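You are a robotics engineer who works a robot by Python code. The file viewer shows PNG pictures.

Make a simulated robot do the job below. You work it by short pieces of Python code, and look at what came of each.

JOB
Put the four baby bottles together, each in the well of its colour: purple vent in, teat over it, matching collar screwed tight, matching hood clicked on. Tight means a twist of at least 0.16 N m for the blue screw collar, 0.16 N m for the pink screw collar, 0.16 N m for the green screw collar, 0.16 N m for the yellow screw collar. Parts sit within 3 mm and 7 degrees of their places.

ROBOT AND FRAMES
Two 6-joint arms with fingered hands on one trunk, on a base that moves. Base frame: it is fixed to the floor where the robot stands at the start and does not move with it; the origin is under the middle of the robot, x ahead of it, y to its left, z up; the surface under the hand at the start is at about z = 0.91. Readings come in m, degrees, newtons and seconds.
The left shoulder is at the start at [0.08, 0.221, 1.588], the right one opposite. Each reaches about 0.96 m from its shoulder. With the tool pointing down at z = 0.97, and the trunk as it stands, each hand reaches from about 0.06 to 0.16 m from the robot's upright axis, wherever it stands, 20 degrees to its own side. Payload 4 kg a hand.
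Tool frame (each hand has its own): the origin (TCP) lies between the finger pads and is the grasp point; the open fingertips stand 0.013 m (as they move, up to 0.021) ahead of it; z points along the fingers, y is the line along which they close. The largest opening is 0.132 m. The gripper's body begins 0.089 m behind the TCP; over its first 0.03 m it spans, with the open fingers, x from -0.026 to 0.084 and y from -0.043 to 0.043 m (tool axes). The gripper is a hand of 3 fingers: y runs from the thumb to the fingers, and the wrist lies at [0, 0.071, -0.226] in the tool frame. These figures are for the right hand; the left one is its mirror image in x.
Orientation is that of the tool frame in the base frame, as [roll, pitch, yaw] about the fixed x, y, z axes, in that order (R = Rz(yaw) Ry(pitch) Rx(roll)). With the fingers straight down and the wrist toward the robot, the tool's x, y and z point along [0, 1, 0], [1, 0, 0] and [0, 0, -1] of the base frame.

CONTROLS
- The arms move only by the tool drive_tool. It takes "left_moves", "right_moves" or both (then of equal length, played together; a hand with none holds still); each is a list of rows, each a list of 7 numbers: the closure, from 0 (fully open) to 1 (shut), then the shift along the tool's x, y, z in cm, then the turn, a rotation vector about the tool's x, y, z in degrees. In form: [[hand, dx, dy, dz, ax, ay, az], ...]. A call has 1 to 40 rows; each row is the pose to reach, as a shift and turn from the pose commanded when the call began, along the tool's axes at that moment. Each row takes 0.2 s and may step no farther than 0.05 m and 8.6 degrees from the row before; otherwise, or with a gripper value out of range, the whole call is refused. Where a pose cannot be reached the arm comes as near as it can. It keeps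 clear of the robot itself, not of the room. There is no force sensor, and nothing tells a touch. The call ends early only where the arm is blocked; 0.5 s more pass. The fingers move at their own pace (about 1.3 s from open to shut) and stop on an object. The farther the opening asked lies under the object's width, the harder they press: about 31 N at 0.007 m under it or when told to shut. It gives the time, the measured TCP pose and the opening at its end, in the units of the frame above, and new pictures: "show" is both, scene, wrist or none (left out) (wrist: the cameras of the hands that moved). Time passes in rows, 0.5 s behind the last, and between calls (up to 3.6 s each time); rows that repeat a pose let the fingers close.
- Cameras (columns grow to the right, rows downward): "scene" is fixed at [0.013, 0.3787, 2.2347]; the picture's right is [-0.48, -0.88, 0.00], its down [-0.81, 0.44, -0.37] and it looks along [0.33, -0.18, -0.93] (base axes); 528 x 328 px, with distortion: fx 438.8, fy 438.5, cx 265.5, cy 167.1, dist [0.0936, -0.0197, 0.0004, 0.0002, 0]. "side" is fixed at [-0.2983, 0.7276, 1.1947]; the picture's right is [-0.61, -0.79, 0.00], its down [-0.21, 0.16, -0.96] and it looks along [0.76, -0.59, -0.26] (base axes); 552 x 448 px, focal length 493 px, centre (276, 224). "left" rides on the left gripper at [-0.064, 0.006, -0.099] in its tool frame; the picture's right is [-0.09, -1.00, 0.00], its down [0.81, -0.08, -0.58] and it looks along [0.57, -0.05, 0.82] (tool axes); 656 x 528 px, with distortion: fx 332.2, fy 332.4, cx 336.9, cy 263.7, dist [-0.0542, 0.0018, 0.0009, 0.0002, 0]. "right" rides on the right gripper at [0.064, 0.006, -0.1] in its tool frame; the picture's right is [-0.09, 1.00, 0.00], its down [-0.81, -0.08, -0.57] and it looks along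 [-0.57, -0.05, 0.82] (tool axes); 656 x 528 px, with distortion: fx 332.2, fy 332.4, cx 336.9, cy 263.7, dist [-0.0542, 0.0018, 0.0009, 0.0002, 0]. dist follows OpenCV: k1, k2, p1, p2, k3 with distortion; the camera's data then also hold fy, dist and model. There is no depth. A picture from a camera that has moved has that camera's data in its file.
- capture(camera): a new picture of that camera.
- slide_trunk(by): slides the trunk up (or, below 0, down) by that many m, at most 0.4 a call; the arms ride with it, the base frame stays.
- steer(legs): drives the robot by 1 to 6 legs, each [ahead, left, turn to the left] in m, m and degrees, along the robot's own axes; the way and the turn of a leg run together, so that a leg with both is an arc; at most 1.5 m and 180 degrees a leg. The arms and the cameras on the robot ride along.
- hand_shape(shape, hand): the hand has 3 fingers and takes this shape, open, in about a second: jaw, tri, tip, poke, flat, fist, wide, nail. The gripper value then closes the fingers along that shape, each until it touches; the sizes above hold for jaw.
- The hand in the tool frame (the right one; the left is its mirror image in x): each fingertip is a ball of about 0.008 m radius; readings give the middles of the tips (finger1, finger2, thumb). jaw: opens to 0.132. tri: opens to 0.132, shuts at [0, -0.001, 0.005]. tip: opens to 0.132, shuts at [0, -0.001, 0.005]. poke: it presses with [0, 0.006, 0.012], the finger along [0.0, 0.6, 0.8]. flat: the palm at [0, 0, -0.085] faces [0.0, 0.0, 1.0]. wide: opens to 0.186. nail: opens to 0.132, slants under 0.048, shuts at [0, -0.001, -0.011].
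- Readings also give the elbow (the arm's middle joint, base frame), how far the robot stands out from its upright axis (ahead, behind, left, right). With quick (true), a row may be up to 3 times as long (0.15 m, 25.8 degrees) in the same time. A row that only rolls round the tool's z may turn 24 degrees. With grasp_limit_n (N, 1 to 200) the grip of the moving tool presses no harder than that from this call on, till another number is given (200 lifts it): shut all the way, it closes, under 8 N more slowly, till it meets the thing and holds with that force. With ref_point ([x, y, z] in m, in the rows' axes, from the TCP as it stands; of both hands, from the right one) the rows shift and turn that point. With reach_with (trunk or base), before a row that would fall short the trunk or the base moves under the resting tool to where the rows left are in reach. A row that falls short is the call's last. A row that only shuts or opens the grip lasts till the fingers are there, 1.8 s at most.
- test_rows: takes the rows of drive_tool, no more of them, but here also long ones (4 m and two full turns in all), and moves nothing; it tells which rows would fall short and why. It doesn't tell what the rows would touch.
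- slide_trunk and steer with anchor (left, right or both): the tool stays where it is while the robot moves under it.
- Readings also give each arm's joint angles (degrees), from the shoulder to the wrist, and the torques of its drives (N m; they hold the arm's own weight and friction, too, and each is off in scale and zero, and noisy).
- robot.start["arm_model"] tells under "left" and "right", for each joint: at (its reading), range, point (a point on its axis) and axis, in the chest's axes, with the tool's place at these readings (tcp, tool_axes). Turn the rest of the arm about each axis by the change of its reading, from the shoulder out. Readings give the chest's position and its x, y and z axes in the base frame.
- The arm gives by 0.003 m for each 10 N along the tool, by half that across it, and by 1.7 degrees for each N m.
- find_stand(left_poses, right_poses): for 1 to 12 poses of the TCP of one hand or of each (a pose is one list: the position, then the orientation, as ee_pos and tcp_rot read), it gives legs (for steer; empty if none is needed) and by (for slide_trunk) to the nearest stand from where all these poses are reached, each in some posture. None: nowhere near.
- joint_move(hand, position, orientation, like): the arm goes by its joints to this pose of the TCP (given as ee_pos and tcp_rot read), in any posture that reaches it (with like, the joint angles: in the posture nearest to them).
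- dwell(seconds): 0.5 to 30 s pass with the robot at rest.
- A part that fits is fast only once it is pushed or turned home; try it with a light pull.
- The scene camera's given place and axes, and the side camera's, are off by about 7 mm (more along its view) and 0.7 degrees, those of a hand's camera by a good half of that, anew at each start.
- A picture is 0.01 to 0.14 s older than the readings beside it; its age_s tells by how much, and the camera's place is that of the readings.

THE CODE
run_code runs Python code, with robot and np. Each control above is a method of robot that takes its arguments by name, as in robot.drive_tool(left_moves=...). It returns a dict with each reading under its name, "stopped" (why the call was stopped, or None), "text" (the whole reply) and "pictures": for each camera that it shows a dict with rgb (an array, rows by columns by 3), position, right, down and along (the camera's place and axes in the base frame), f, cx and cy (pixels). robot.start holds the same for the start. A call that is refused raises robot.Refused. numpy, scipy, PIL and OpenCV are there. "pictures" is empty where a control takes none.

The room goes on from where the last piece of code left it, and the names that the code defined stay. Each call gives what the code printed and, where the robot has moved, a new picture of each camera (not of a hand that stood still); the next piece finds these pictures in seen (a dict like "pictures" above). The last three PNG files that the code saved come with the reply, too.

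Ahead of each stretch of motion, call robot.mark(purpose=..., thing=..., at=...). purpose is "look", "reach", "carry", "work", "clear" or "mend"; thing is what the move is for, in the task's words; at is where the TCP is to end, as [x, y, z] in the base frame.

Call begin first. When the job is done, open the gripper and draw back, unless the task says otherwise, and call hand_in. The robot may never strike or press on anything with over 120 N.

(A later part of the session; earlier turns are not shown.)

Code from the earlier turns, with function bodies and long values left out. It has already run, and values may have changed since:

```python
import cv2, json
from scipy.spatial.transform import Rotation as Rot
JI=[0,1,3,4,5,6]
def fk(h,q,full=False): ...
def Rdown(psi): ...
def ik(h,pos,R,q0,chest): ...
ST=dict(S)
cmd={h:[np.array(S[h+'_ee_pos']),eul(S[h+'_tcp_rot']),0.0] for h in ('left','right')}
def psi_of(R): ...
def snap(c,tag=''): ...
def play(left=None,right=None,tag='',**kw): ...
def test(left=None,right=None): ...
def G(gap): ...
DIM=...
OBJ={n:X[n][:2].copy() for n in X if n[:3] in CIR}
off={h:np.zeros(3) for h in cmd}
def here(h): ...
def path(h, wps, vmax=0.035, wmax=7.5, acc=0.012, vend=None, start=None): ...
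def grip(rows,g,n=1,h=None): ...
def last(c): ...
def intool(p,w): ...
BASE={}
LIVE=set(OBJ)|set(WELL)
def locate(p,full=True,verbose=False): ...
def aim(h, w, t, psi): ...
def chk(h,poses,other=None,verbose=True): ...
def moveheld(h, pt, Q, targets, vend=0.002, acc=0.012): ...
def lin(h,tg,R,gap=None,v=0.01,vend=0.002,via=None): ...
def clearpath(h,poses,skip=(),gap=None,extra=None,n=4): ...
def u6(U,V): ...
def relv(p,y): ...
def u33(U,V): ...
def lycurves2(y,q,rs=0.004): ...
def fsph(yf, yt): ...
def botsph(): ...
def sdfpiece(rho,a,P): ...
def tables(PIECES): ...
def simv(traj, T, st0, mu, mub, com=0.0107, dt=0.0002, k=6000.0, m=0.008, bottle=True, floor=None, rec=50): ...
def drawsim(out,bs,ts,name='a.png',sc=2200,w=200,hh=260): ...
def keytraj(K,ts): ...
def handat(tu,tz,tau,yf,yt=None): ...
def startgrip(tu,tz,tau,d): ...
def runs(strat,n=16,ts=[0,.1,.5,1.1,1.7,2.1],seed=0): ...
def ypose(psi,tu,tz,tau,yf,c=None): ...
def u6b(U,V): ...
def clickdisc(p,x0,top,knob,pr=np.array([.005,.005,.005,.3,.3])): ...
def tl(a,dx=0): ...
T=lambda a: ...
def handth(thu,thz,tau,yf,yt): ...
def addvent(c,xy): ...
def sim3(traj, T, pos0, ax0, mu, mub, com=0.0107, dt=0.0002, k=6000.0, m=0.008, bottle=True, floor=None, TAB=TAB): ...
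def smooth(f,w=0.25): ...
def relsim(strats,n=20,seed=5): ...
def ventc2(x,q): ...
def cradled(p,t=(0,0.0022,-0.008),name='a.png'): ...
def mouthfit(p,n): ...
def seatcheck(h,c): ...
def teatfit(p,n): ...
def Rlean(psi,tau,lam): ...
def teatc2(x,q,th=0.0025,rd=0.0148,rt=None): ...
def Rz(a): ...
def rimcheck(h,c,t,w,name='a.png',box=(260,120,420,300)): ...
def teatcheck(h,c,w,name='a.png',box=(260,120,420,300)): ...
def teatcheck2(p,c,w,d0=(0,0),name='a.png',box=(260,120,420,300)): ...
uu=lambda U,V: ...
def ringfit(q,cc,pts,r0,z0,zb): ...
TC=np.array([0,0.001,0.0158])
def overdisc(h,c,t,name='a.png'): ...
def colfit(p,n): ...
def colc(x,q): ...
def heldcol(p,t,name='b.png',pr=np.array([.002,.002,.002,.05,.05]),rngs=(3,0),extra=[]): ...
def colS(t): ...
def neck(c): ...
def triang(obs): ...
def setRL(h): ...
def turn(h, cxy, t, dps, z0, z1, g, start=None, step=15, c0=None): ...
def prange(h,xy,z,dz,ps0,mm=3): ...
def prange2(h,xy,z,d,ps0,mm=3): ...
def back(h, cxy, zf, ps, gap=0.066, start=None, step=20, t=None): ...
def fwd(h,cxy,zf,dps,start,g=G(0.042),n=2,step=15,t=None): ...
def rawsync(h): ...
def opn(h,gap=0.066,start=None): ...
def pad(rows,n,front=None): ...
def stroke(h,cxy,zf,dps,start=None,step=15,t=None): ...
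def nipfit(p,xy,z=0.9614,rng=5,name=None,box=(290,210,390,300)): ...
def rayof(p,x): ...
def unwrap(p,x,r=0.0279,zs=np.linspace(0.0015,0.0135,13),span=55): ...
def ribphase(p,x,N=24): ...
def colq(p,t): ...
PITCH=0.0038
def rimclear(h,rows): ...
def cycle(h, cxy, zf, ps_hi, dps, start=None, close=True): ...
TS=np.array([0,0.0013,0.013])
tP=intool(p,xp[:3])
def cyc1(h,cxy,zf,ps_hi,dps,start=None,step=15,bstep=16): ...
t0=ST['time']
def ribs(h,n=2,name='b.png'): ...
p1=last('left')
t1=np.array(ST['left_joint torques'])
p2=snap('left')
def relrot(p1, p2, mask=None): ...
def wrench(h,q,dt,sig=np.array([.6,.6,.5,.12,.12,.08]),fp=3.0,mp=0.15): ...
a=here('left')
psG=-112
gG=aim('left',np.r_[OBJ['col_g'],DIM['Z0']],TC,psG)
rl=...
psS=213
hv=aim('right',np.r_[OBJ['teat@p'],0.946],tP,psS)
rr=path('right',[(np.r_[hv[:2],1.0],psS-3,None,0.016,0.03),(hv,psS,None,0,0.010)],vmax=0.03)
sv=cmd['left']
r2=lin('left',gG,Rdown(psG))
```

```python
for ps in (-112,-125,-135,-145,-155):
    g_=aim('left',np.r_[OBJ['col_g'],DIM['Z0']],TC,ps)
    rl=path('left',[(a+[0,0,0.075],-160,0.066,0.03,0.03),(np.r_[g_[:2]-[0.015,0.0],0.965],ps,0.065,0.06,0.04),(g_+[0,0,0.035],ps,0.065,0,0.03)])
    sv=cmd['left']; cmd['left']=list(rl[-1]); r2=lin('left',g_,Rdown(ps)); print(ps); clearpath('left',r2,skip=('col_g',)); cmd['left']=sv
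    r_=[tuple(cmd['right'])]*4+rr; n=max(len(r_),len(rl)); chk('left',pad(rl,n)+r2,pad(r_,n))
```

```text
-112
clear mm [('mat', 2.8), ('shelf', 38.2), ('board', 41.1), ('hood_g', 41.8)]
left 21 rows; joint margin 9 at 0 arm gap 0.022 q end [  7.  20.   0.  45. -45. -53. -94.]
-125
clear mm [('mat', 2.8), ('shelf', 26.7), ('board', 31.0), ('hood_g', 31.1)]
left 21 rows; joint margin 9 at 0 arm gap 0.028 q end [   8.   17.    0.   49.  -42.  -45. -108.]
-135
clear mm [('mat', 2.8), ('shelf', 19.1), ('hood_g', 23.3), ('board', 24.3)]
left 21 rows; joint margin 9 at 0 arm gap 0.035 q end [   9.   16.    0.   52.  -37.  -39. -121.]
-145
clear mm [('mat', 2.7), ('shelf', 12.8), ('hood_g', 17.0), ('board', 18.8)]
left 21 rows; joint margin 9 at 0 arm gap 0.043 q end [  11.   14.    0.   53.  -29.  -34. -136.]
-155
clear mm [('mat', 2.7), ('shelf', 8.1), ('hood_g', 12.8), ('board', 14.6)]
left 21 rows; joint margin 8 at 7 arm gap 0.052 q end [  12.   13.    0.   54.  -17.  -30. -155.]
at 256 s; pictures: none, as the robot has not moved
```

```python
psG=-130; gG=aim('left',np.r_[OBJ['col_g'],DIM['Z0']],TC,psG)
rl=path('left',[(a+[0,0,0.075],-160,0.066,0.03,0.03),(np.r_[gG[:2]-[0.02,0.0],0.965],psG,0.065,0.06,0.04),(gG+[0,0,0.035],psG,0.065,0,0.03)])
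rr=[tuple(cmd['right'])]*4+rr; n=max(len(rr),len(rl)); rl=pad(rl,n); rr=pad(rr,n)
c1=clearpath('left',rl); ok=chk('left',rl,rr) and chk('right',rr,rl); tx=test(left=rl,right=rr); print(tx); assert ok and 'every row' in tx and c1>0.004
robot.mark(purpose='carry',thing='pink screw collar',at=[float(v) for v in hv])
r=play(left=rl,right=rr,tag='col_p hover, to col_g',grasp_limit_n=10)
p=snap('left'); locate(p,False); wg=colfit(p,'col_g')
p=snap('right'); LIVE.discard('teat@p'); locate(p,False); xp=heldcol(p,tP,'b.png'); tP=intool(p,xp[:3]); xn=nipfit(p,OBJ['teat@p'],z=0.9617,name='a.png',box=(290,195,390,285)); print(OBJ['teat@p'],OBJ['vent@p'],OBJ['bot@p'])
```

```text
clear mm [('asm@b', 5.5), ('obs@b', 11.8), ('col_g', 22.2), ('shelf', 22.8)]
left 17 rows; joint margin 9 at 0 arm gap 0.031 q end [   9.   13.    0.   62.  -35.  -48. -121.]
right 17 rows; joint margin 9 at 16 arm gap 0.031 q end [ -47.   11.    0.   82.  -11.  -54. -163.]
every row is in reach
left fingertips at the last pose, as now bent (base frame): [[0.522, 0.316, 0.854], [0.54, 0.299, 0.854], [0.584, 0.371, 0.855]]
right fingertips at the last pose, as now bent (base frame): [[0.418, 0.115, 0.955], [0.405, 0.134, 0.955], [0.466, 0.159, 0.957]]
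left pos [0.5551 0.3391 0.8595] psi -130.10 err mm [-2.9 -0.1  0.5] deg [ 0.    0.03 -0.01] gap 0.0652 q [8.4, 11.3, 0.0, 64.6, -34.4, -49.0, -121.7] tq [-0.92, 10.74, 0.22, 8.83, -0.41, 0.18, -0.17]
right pos [0.4393 0.1417 0.9605] psi -147.20 err mm [-3.4 -2.3  2.8] deg [ 0.11  0.11 -0.14] gap 0.0488 q [-47.4, 8.9, 0.0, 84.8, -11.2, -55.1, -162.2] tq [-0.45, 13.0, 1.37, 7.35, -0.1, 0.5, -0.01]
pic 201 PC [ 1.1 -0.5  0.5] [ 0.01 -0.04 -0.09] used ['col_g', 'hood_g'] dropped []
left true [0.5571 0.3389 0.8599] off mm [-0.9 -0.3  1. ] rot [ 0.07  0.   -0.07]
col_g seen at [0.5565 0.3377] pts [59, 45] rms 0.2 map [0.5565 0.3376]
pic 202 PC [-0.8 -0.  -0.9] [ 0.   -0.08  0.02] used ['asm@b', 'col_g', 'hood_b', 'hood_y', 'teat@g'] dropped []
right true [0.4382 0.1423 0.9598] off mm [-4.5 -1.7  2. ] rot [ 0.12 -0.   -0.11]
fit rms px [(0, 55, 0.44), (1, 41, 0.42), (2, 24, 0.51)]
collar foot [0.4373 0.1417 0.9446] tilt [-0.04 -0.46] in tool [0.0001 0.0011 0.0152]
fit rms px [(0, 23, 0.39)]
nipple [0.4368 0.1425 0.9617]
[0.4375 0.1416] [0.4366 0.1414] [0.4364 0.1411]
at 260 s; pictures: scene, right, left, side, b.png, a.png
```

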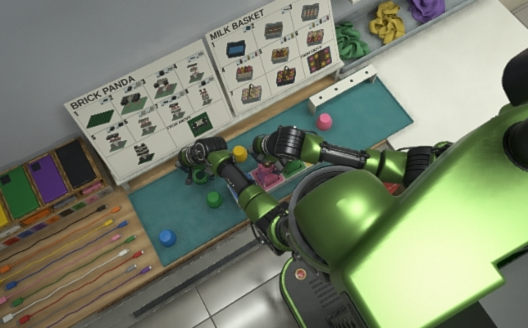

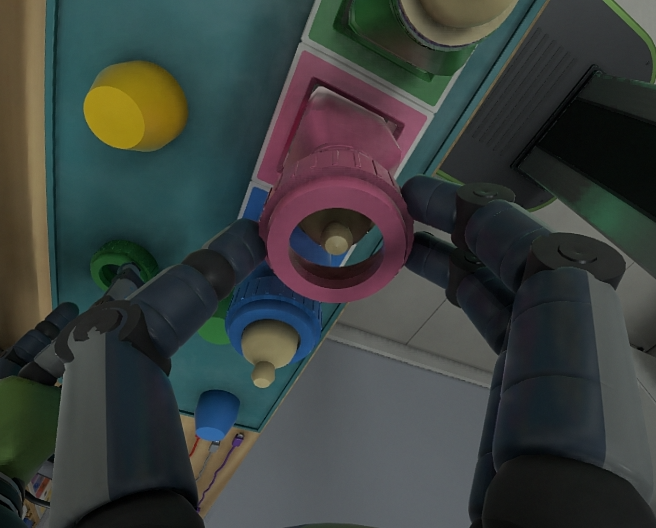

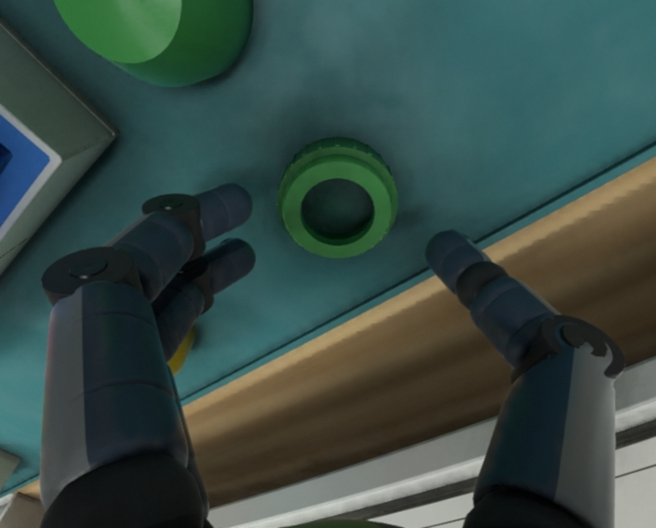

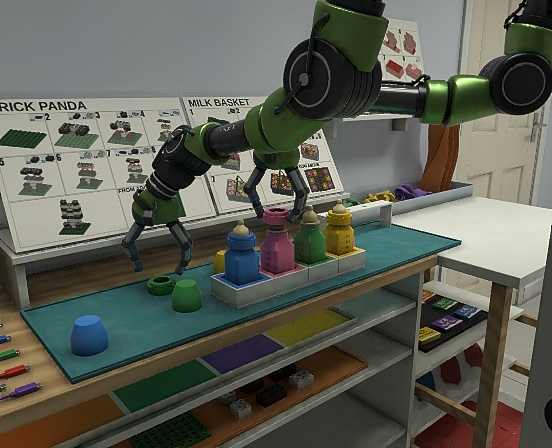

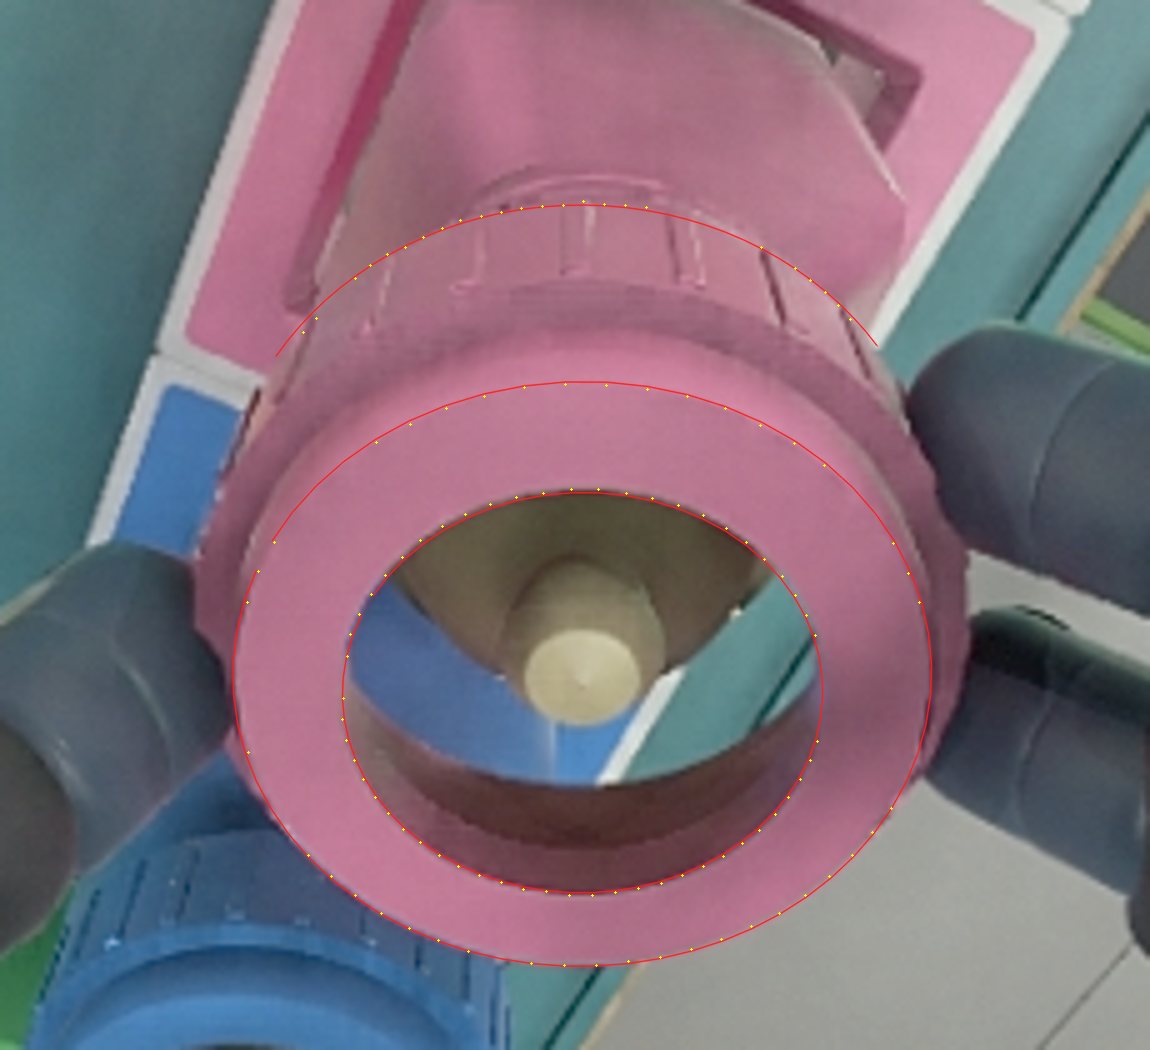

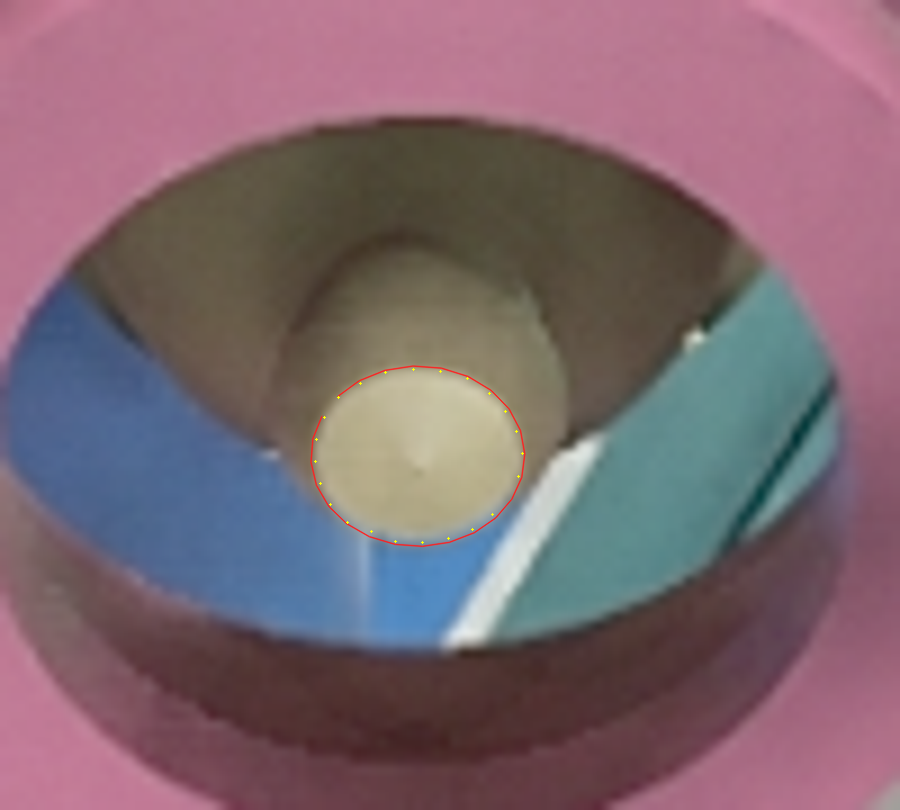

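```python
cT=np.array([0.4371,0.1416])
rr=moveheld('right',xp[:3],Rz(2),[(np.r_[cT,0.934],0.003),(np.r_[cT,0.9250],0.0018)],vend=0.001)
gG=aim('left',np.r_[wg[:2],DIM['Z0']],TC,psG)
rl=lin('left',gG,Rdown(psG),v=0.005,via=0.6); rl+=[rl[-1]]
n=max(len(rl),len(rr)); print(len(rl),len(rr)); rl=grip(pad(rl,n),G(0.042)); rr=pad(rr,n+1)
ok=chk('left',rl,rr) and chk('right',rr,rl); tx=test(left=rl,right=rr); assert ok and 'every row' in tx
robot.mark(purpose='carry',thing='pink screw collar',at=[float(v) for v in rr[-1][0]+off['right']])
r=play(left=rl,right=rr,tag='col_p down, grip col_g')
p=snap('left'); LIVE.discard('col_g'); rawsync('left'); xg=heldcol(p,TC,'a.png'); tG=intool(p,xg[:3])
p=snap('right'); locate(p,False); xp=heldcol(p,tP,'b.png'); tP=intool(p,xp[:3]); xn=nipfit(p,cT,z=0.9625)
```

```text
9 9
left 10 rows; joint margin 50 at 7 arm gap 0.034 q end [   8.   16.    0.   52.  -39.  -43. -115.]
right 10 rows; joint margin 7 at 3 arm gap 0.034 q end [ -47.   10.    0.   79.  -10.  -51. -165.]
left pos [0.5566 0.3374 0.8241] psi -129.70 err mm [-1.4 -1.4  0.4] deg [-0.07 -0.01  0.23] gap 0.0485 q [8.2, 14.6, 0.0, 53.4, -39.1, -43.1, -114.6] tq [-0.31, 12.06, -0.02, 8.04, -0.43, 0.21, -0.2]
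right pos [0.4385 0.1424 0.9397] psi -145.20 err mm [-4.  -1.6  1.5] deg [ 0.38  0.06 -0.14] gap 0.0485 q [-47.0, 9.0, 0.0, 81.6, -9.7, -51.4, -164.3] tq [-0.91, 12.98, 1.03, 7.49, -0.08, 0.62, 0.07]
left raw [0.5574 0.3382 0.824 ] off [-0.7 -0.5  0.2]
fit rms px [(0, 57, 0.21), (1, 42, 0.2), (2, 36, 0.32)]
collar foot [0.5555 0.3372 0.8099] tilt [-0.   -0.23] in tool [-0.0008  0.0019  0.0141]
pic 204 PC [-0.   0.6  0.5] [ 0.06 -0.14  0.01] used ['asm@b', 'hood_b', 'hood_y', 'teat@g'] dropped []
right true [0.438  0.1427 0.9412] off mm [-4.4 -1.3  3. ] rot [ 0.38 -0.12 -0.15]
fit rms px [(0, 56, 0.38), (1, 43, 0.41), (2, 26, 0.29)]
collar foot [0.4377 0.1424 0.9259] tilt [-0.59  0.11] in tool [0.0001 0.0005 0.0153]
fit rms px [(0, 19, 0.43)]
nipple [0.437  0.142  0.9625]
at 264 s; pictures: scene, right, left, side, a.png, b.png
```

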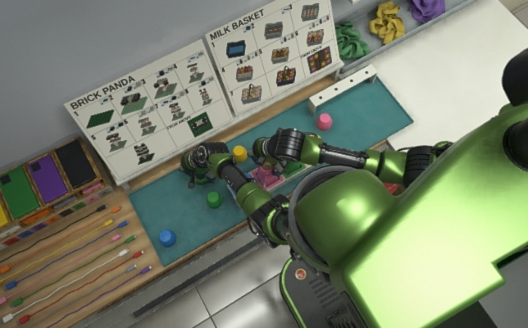

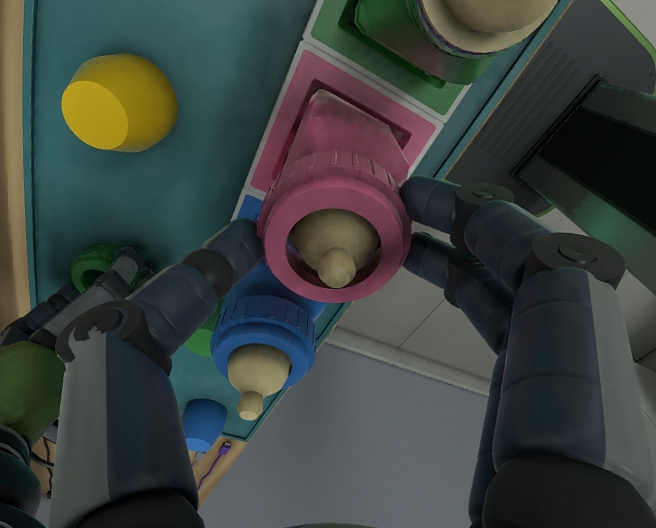

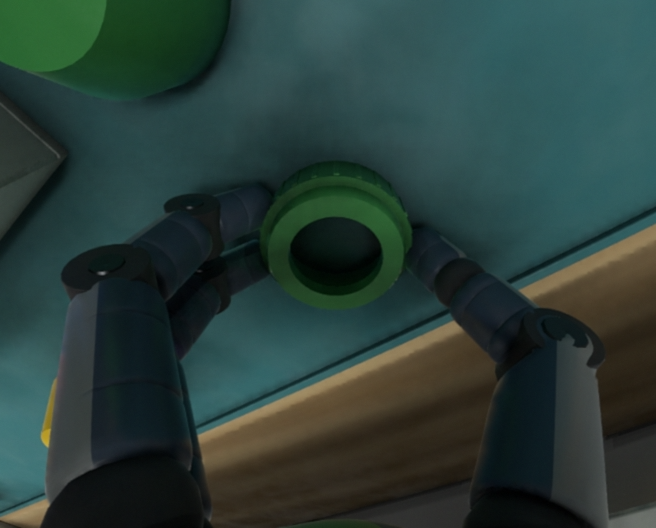

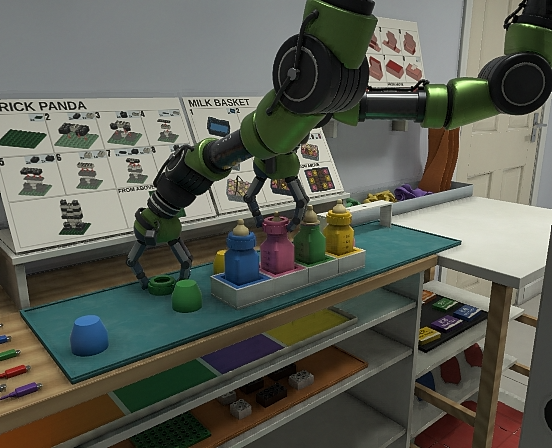

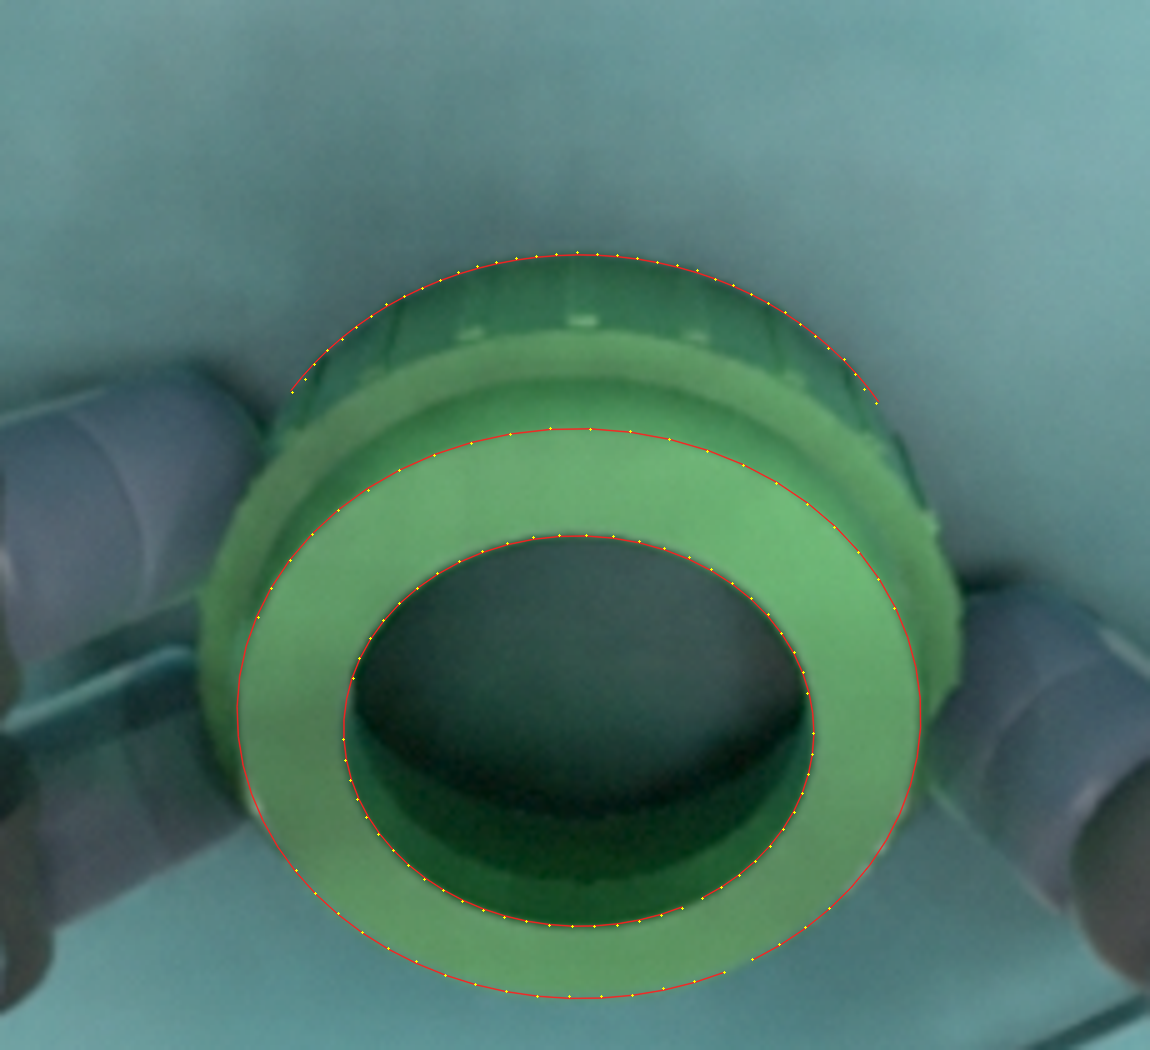

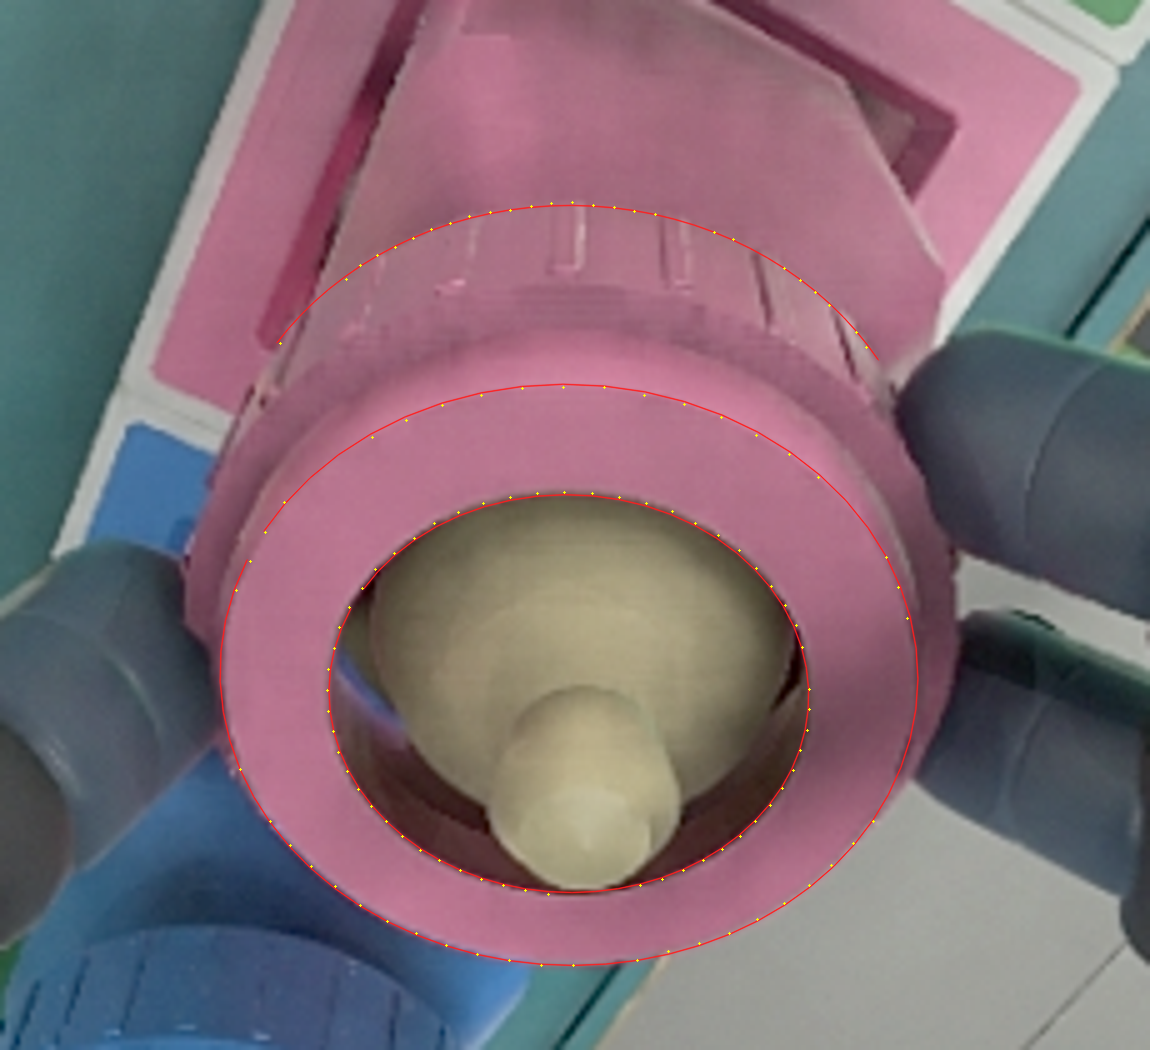

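```python
cp=np.array([0.4364,0.1411]); off['right']=np.array([-0.0042,-0.0014,0.0024])
pt=here('right')+Rdown(215)@tP; print(pt)
rr=moveheld('right',pt,np.eye(3),[(np.r_[cp,0.9240],0.001),(np.r_[cp,0.9185],0.0012)],vend=0.001)
for dps in (-300,-335):
    sw=turn('right',cp,tP,dps,0.9185,0.9185+PITCH*dps/360-0.0005,G(0.042),start=rr[-1],step=12)
    qs=[];q=np.array(ST['right_joint angles']); 
    for p_,R_,g_ in sw:
        q,e,m=ik('right',p_,R_,q,np.array(ST['chest position'])); qs.append(np.r_[psi_of(R_),q,m])
    if dps==-335: print(np.round(np.array(qs)[::2]).astype(int))
off['left']=np.array([-0.001,-0.0008,0.0004]); a=here('left')
for wt,ps in (((0.46,0.40,0.98),-130),((0.44,0.44,0.98),-130),((0.42,0.46,0.98),-130),((0.44,0.44,0.98),-150),((0.45,0.48,0.97),-140)):
    rl=path('left',[(a+[-0.006,0.008,0.085],psG,None,0.04,0.026),(np.array(wt),ps,None,0,0.03)],vmax=0.03); print(wt,ps,len(rl)); chk('right',sw,[rl[-1]]); chk('left',rl,rr)
```

```text
[0.438  0.1422 0.9253]
[[-152  -48   11    0   78  -16  -51 -155   17]
 [-175  -51   13    0   74  -32  -62 -125   47]
 [ 161  -53   18    0   68  -39  -75 -101   40]
 [ 137  -53   23    0   60  -40  -88  -81   27]
 [ 113  -52   29    0   50  -35  -99  -61   16]
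 [  89  -50   35    0   40  -25 -107  -40    8]
 [  65  -47   40    0   31  -12 -109  -18    6]
 [  41  -45   42    0   27    2 -109    3    6]
 [  18  -42   39    0   33   16 -109   24    6]
 [  -6  -39   33    0   43   28 -105   46   10]
 [ -30  -38   27    0   53   37  -96   67   19]
 [ -54  -37   21    0   62   40  -84   87   31]
 [ -78  -38   16    0   69   38  -71  108   44]
 [-102  -40   12    0   75   28  -57  133   39]
 [-120  -43   11    0   77   14  -50  157   15]]
(0.46, 0.4, 0.98) -130 10
right 29 rows; joint margin 6 at 13 arm gap 0.037 q end [-43.  11.   0.  77.  14. -50. 157.]
left 10 rows; joint margin 25 at 9 arm gap 0.037 q end [  21.   -3.    0.  102.  -21.  -64. -147.]
(0.44, 0.44, 0.98) -130 11
right 29 rows; joint margin 6 at 13 arm gap 0.072 q end [-43.  11.   0.  77.  14. -50. 157.]
left 11 rows; joint margin 17 at 10 arm gap 0.037 q end [  28.   -4.    0.  102.  -16.  -62. -155.]
(0.42, 0.46, 0.98) -130 12
right 29 rows; joint margin 6 at 13 arm gap 0.092 q end [-43.  11.   0.  77.  14. -50. 157.]
left 12 rows; joint margin 12 at 11 arm gap 0.037 q end [  32.   -5.    0.  104.  -13.  -61. -160.]
(0.44, 0.44, 0.98) -150 11
right 29 rows; joint margin 6 at 13 arm gap 0.089 q end [-43.  11.   0.  77.  14. -50. 157.]
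left 11 rows; joint margin -10 at 10 arm gap 0.037 q end [  32.   -4.    0.  103.    1.  -59. -182.]
(0.45, 0.48, 0.97) -140 11
right 29 rows; joint margin 6 at 13 arm gap 0.099 q end [-43.  11.   0.  77.  14. -50. 157.]
left 11 rows; joint margin -1 at 10 arm gap 0.038 q end [  34.    0.    0.   97.   -5.  -57. -173.]
at 264 s; pictures: none, as the robot has not moved
```

```python
wt=np.array([0.45,0.428,0.98])
rl=path('left',[(a+[-0.006,0.008,0.085],psG,None,0.04,0.026),(wt,-128,None,0,0.03)],vmax=0.03)
n=max(len(rl),len(rr)); rl=pad(rl,n); rr=pad(rr,n)
c1=clearpath('left',rl,extra=colS(tG),gap=0.0485); ok=chk('left',rl,rr) and chk('right',sw,[rl[-1]]); tx=test(left=rl,right=rr); assert ok and 'every row' in tx and c1>0.001
robot.mark(purpose='carry',thing='pink screw collar',at=[float(v) for v in rr[-1][0]+off['right']])
r=play(left=rl,right=rr,tag='col_p on, col_g lift')
p=snap('left'); locate(p,False); xg=heldcol(p,tG,None); tG=intool(p,xg[:3])
p=snap('right'); rawsync('right'); xp=heldcol(p,tP,'b.png'); tP=intool(p,xp[:3]); xn=nipfit(p,cp,z=0.9625)
```

```text
clear mm [('mat', 4.4), ('shelf', 26.3), ('hood_g', 29.4), ('board', 34.8)]
left 10 rows; joint margin 22 at 9 arm gap 0.038 q end [  25.   -3.    0.  102.  -19.  -64. -150.]
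right 29 rows; joint margin 6 at 13 arm gap 0.058 q end [-43.  11.   0.  77.  14. -50. 157.]
left pos [0.4488 0.4282 0.9801] psi -128.00 err mm [-2.2 -0.6  0.5] deg [-0.05 -0.15 -0.07] gap 0.0476 q [25.0, -3.7, 0.0, 102.9, -18.9, -63.7, -150.0] tq [-0.86, 7.36, 0.22, 8.6, -0.41, 0.42, -0.21]
right pos [0.439  0.1402 0.9347] psi -145.20 err mm [-1.9 -2.7  3.3] deg [ 0.38  0.06 -0.14] gap 0.0481 q [-46.9, 9.0, 0.0, 80.4, -9.8, -50.3, -164.1] tq [0.46, 12.3, 1.79, 7.45, -0.04, 0.68, 0.03]
pic 205 PC [-0.3  0.  -0.1] [-0.12 -0.02 -0.06] used ['hood_b', 'hood_y'] dropped []
left true [0.4493 0.4281 0.9803] off mm [-1.7 -0.7  0.7] rot [-0.18 -0.07 -0.16]
fit rms px [(0, 56, 0.55), (1, 45, 0.41), (2, 32, 0.29)]
collar foot [0.4478 0.4271 0.9658] tilt [ 0.17 -0.68] in tool [-0.0007  0.0017  0.0144]
right raw [0.4379 0.1408 0.9353] off [-3.  -2.1  3.9]
fit rms px [(0, 48, 0.46), (1, 41, 0.46), (2, 29, 0.59)]
collar foot [0.4374 0.1405 0.9202] tilt [-0.59  0.79] in tool [0.     0.0006 0.0151]
fit rms px [(0, 16, 0.39)]
nipple [0.4384 0.1422 0.9625]
at 266 s; pictures: scene, right, left, side, b.png
```

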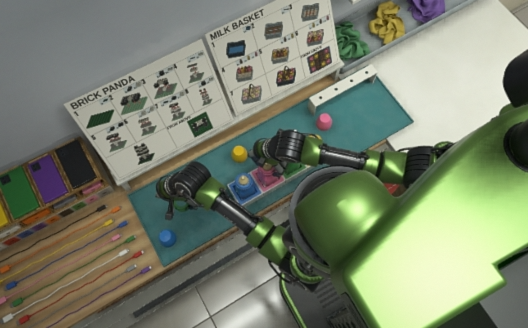

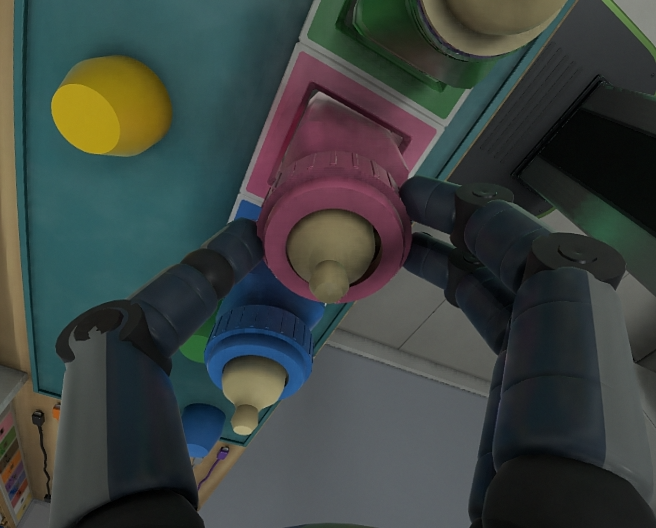

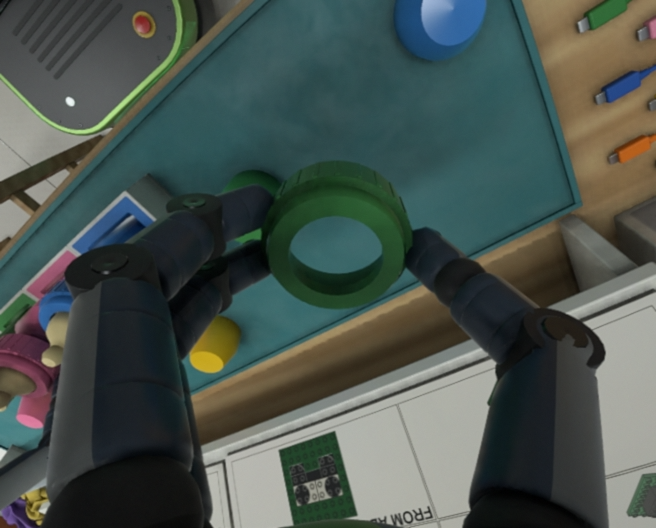

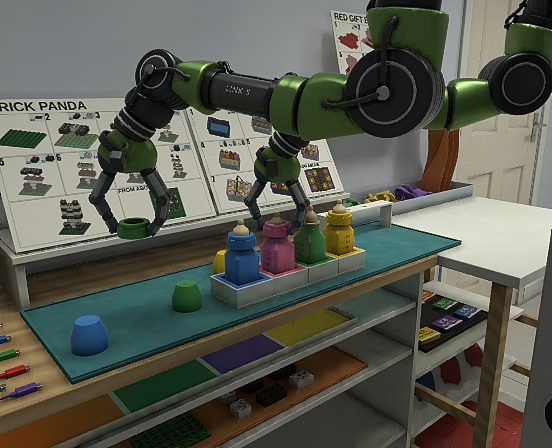

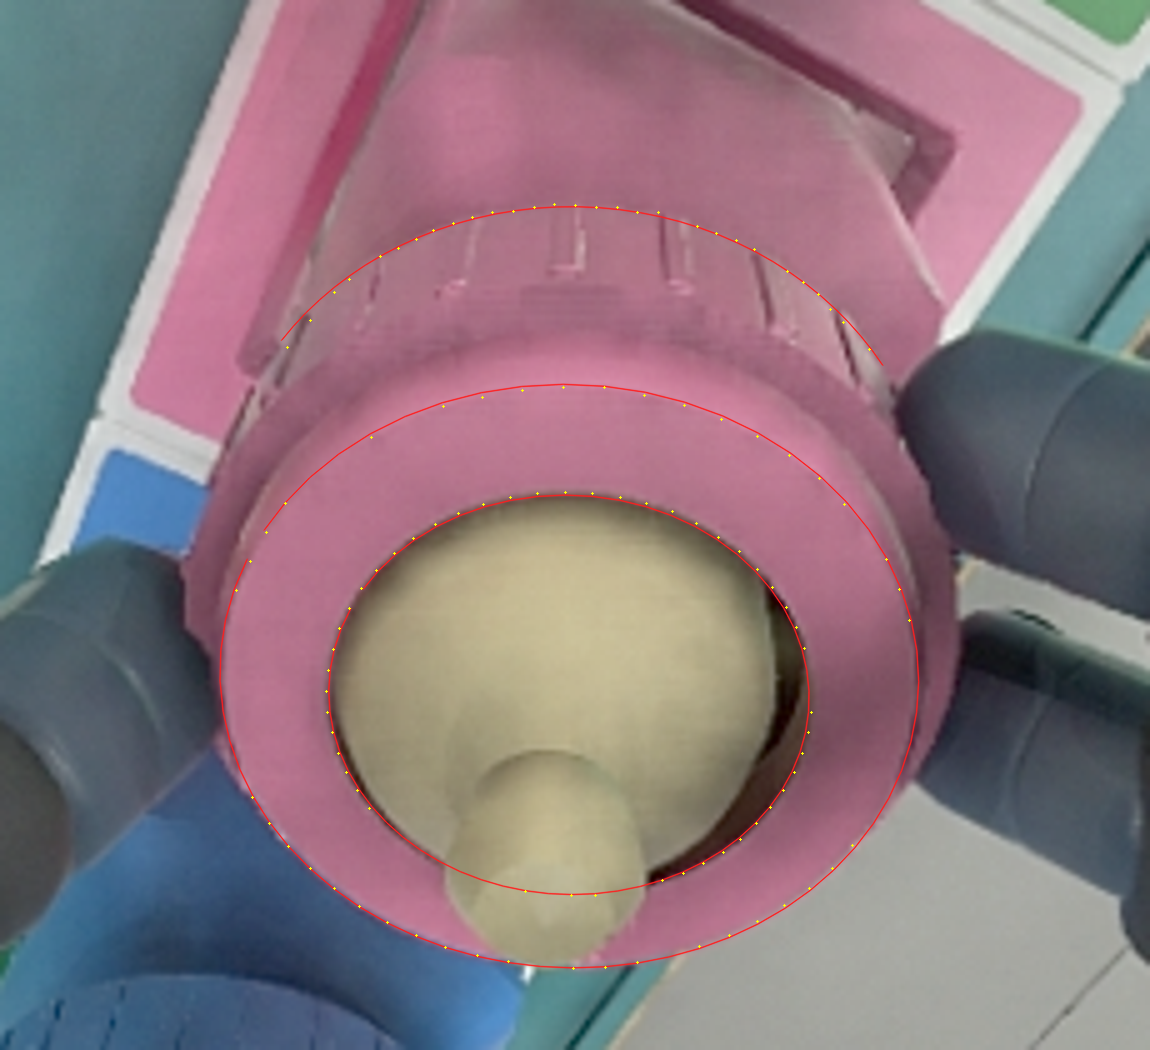

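```python
off['right']=np.array([-0.0034,-0.0018,0.0024]); tP=np.array([0,0.0007,0.0151]); w=here('right')+Rdown(215)@tP; print(w)
rr=turn('right',cp+[0.0003,0],tP,-105,w[2]-0.0003,0.9174,G(0.042),step=13,c0=w[:2])
ok=chk('right',rr); tx=test(right=rr); assert ok and 'every row' in tx
robot.mark(purpose='work',thing='pink screw collar',at=[float(v) for v in rr[-1][0]+off['right']])
r=play(right=rr,tag='p stroke1a')
p=snap('right'); rawsync('right'); xp=heldcol(p,tP,'b.png'); xn=nipfit(p,cp,z=0.9625)
```

```text
[0.4369 0.1407 0.9187]
right 10 rows; joint margin 15 at 9 arm gap 0.06 q end [ -52.   30.    0.   49.  -34. -100.  -58.]
right pos [0.4372 0.1398 0.933 ] psi 109.70 err mm [-3.1 -2.4  2.9] deg [-0.11 -0.01 -0.24] gap 0.0486 q [-52.1, 27.8, 0.0, 52.8, -33.8, -102.4, -58.5] tq [-0.1, 16.59, 1.33, 5.73, -0.51, -0.09, 0.25]
right raw [0.4371 0.14   0.9336] off [-3.2 -2.3  3.5]
fit rms px [(0, 40, 0.49), (1, 35, 0.42), (2, 29, 0.4)]
collar foot [0.4367 0.1412 0.9185] tilt [0.31 0.56] in tool [-0.      0.0013  0.0151]
fit rms px [(0, 19, 0.52)]
nipple [0.439  0.1414 0.9625]
at 269 s; pictures: scene, right, side, b.png
```

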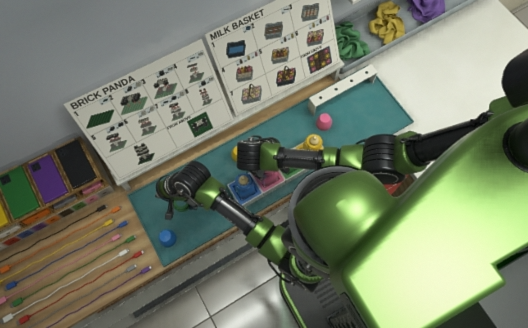

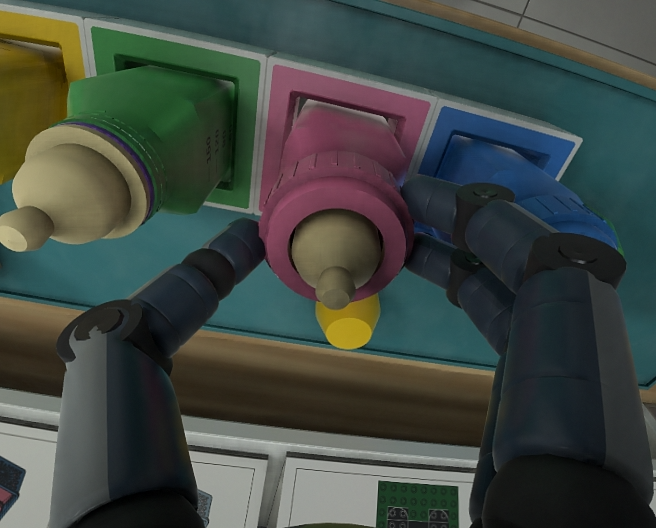

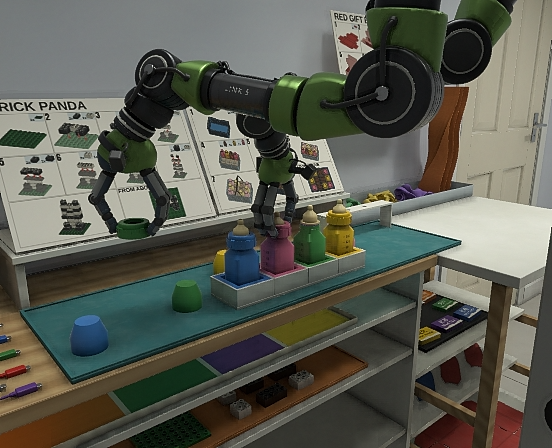

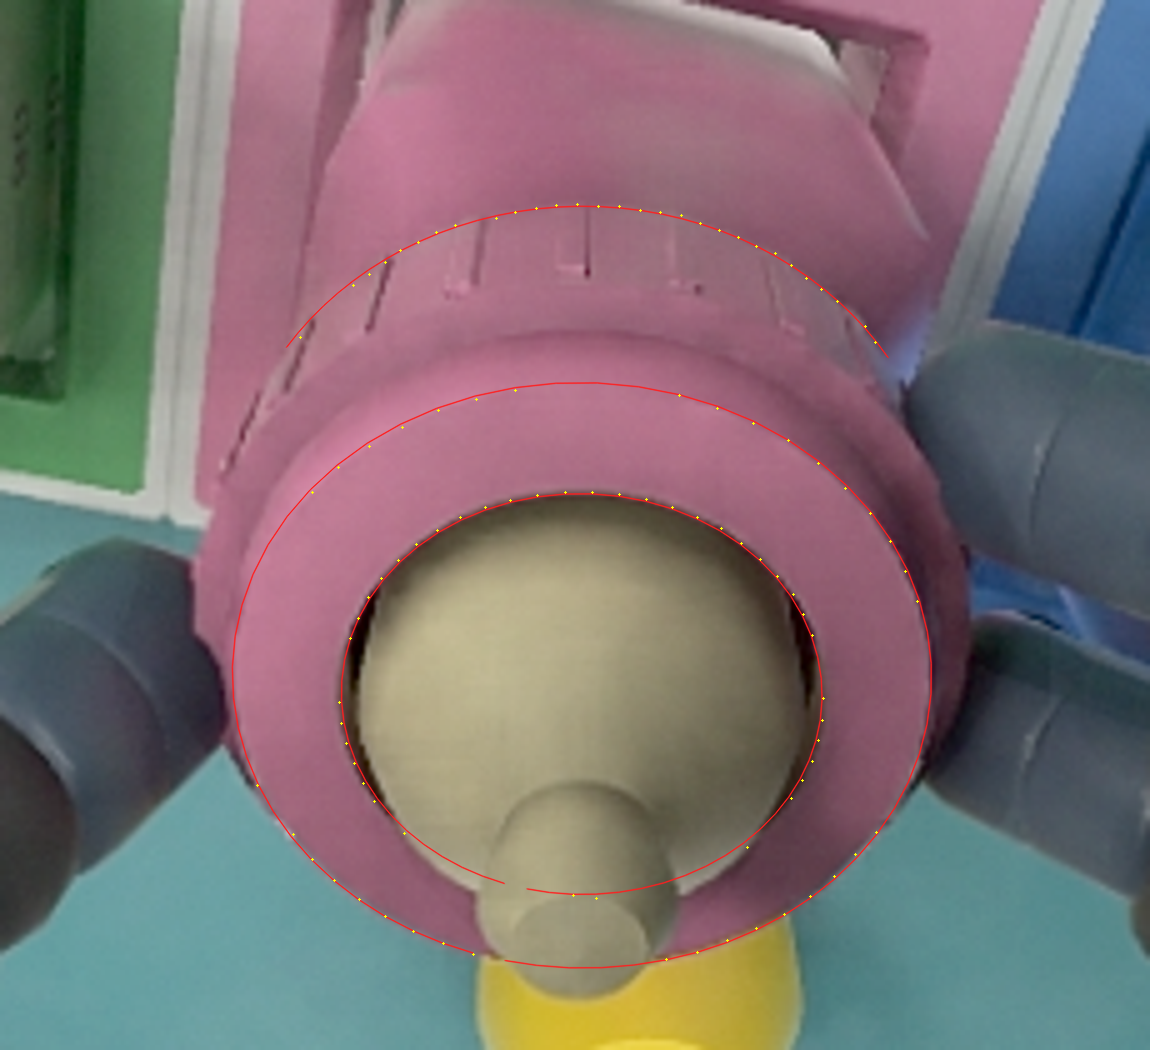

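```python
off['right']=np.array([-0.0033,-0.0021,0.0027]); tP=np.array([0,0.0012,0.0151]); w=here('right')+Rdown(110)@tP; print(w)
cp=np.array([0.4366,0.1412])
rr=turn('right',cp,tP,-228,w[2],0.9180-PITCH*228/360,G(0.042),step=13,c0=w[:2])
c1=clearpath('right',rr,gap=0.0486,skip=('obs@p',)); ok=chk('right',rr); tx=test(right=rr); print(tx); assert ok and 'every row' in tx and c1>0.008
robot.mark(purpose='work',thing='pink screw collar',at=[float(v) for v in rr[-1][0]+off['right']])
t0=ST['time']; r=play(right=rr,tag='p stroke1b'); print('dt',ST['time']-t0,len(rr))
p=snap('right'); rawsync('right'); xp=heldcol(p,tP,'b.png'); xn=nipfit(p,cp,z=0.9625)
```

```text
[0.4366 0.1413 0.9177]
clear mm [('asm@b', 12.2), ('teat@g', 16.3), ('obs@g', 17.9), ('obs@b', 20.4)]
right 19 rows; joint margin 5 at 4 arm gap 0.063 q end [-42.  11.   0.  77.  16. -51. 154.]
right hand would fall short: row 15, 16, 17, 18, 19 (row 15: joint 6 at its end (1 is at the shoulder); short by 0.002 m and 65.0 degrees; another posture of the arm reaches the last pose; with reach_with the robot looks for a place from which the rows are in reach)
right fingertips at the last pose, as now bent (base frame): [[0.432, 0.108, 0.925], [0.411, 0.12, 0.925], [0.452, 0.171, 0.926]]
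Traceback (most recent call last):
  File "code191", line 4, in <module>
    c1=clearpath('right',rr,gap=0.0486,skip=('obs@p',)); ok=chk('right',rr); tx=test(right=rr); print(tx); assert ok and 'every row' in tx and c1>0.008
                                                                                                                  ^^^^^^^^^^^^^^^^^^^^^^^^^^^^^^^^^^^^^
AssertionError
at 269 s; pictures: scene, side
```

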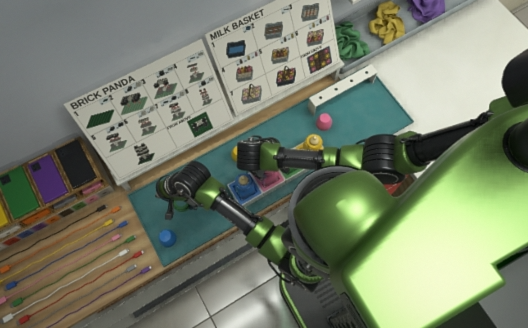

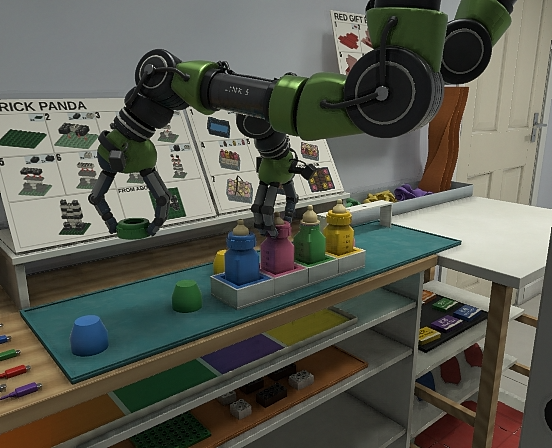

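```python
def torows(h,poses):
    p0,R0,_=cmd[h]; out=[]; prev=np.zeros(3)
    for p,R,g in poses:
        v=np.degrees(Rot.from_matrix(R0.T@R).as_rotvec()); n=np.linalg.norm(v)
        if n>1e-6:
            alt=v*(n-360)/n
            if np.linalg.norm(alt-prev)<np.linalg.norm(v-prev): v=alt
        prev=v; out.append([float(np.clip(g,0,1))]+[float(x) for x in 100*R0.T@(p-p0)]+[float(x) for x in v])
    return out
print(np.round(torows('right',rr),2)); print(test(right=rr))
```

```text
[[  0.68   0.02   0.     0.01   0.     0.     6.93]
 [  0.68   0.04   0.01   0.02   0.     0.    19.52]
 [  0.68   0.07   0.02   0.03  -0.     0.    32.12]
 [  0.68   0.09   0.03   0.04  -0.    -0.    44.72]
 [  0.68   0.1    0.05   0.05  -0.    -0.    57.31]
 [  0.68   0.12   0.07   0.06  -0.    -0.    69.91]
 [  0.68   0.12   0.1    0.08  -0.    -0.    82.51]
 [  0.68   0.12   0.13   0.09   0.     0.    95.1 ]
 [  0.68   0.12   0.15   0.1    0.    -0.   107.7 ]
 [  0.68   0.11   0.17   0.11   0.    -0.   120.3 ]
 [  0.68   0.09   0.2    0.12   0.    -0.   132.9 ]
 [  0.68   0.07   0.21   0.13   0.    -0.   145.49]
 [  0.68   0.05   0.23   0.15   0.     0.   158.09]
 [  0.68   0.02   0.23   0.16   0.     0.   170.69]
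 [  0.68  -0.     0.23   0.17  -0.     0.   183.28]
 [  0.68  -0.03   0.23   0.18  -0.    -0.   195.88]
 [  0.68  -0.05   0.22   0.19  -0.     0.   208.48]
 [  0.68  -0.07   0.2    0.2   -0.     0.   221.07]
 [  0.68  -0.08   0.19   0.21  -0.     0.   228.  ]]
every row is in reach
right fingertips at the last pose, as now bent (base frame): [[0.432, 0.108, 0.925], [0.411, 0.12, 0.925], [0.452, 0.171, 0.926]]
at 269 s; pictures: scene, side
```

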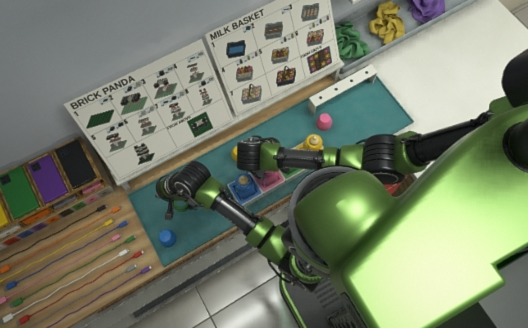

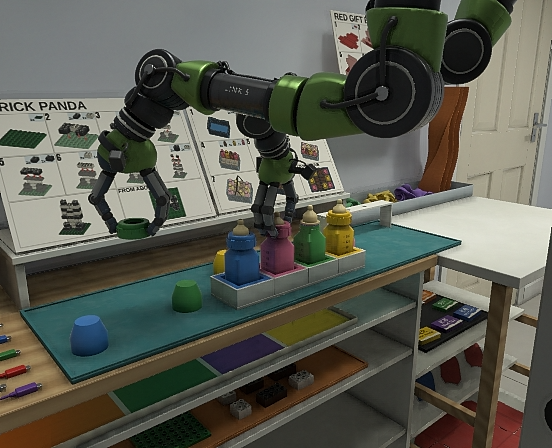

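```python
robot.mark(purpose='work',thing='pink screw collar',at=[float(v) for v in rr[-1][0]+off['right']])
t0=ST['time']; r=play(right=rr,tag='p stroke1b'); print('dt',ST['time']-t0,len(rr))
p=snap('right'); rawsync('right'); xp=heldcol(p,tP,'b.png'); xn=nipfit(p,cp,z=0.9625)
```

```text
right pos [0.4361 0.1426 0.9312] psi -117.90 err mm [-4.4 -1.8  3.2] deg [0.2  0.1  0.16] gap 0.0486 q [-42.8, 9.5, 0.0, 79.1, 16.0, -51.3, 154.9] tq [-0.13, 13.4, 2.14, 7.43, 0.11, 0.71, 0.0]
dt 4.199999999999989 19
right raw [0.4365 0.1424 0.931 ] off [-4.  -1.9  3. ]
fit rms px [(0, 32, 0.56), (1, 31, 0.29), (2, 26, 0.59)]
collar foot [0.4357 0.1413 0.9158] tilt [-0.22 -0.43] in tool [-0.      0.0014  0.0152]
fit rms px [(0, 21, 0.56)]
nipple [0.4363 0.1416 0.9625]
at 273 s; pictures: scene, right, side, b.png
```

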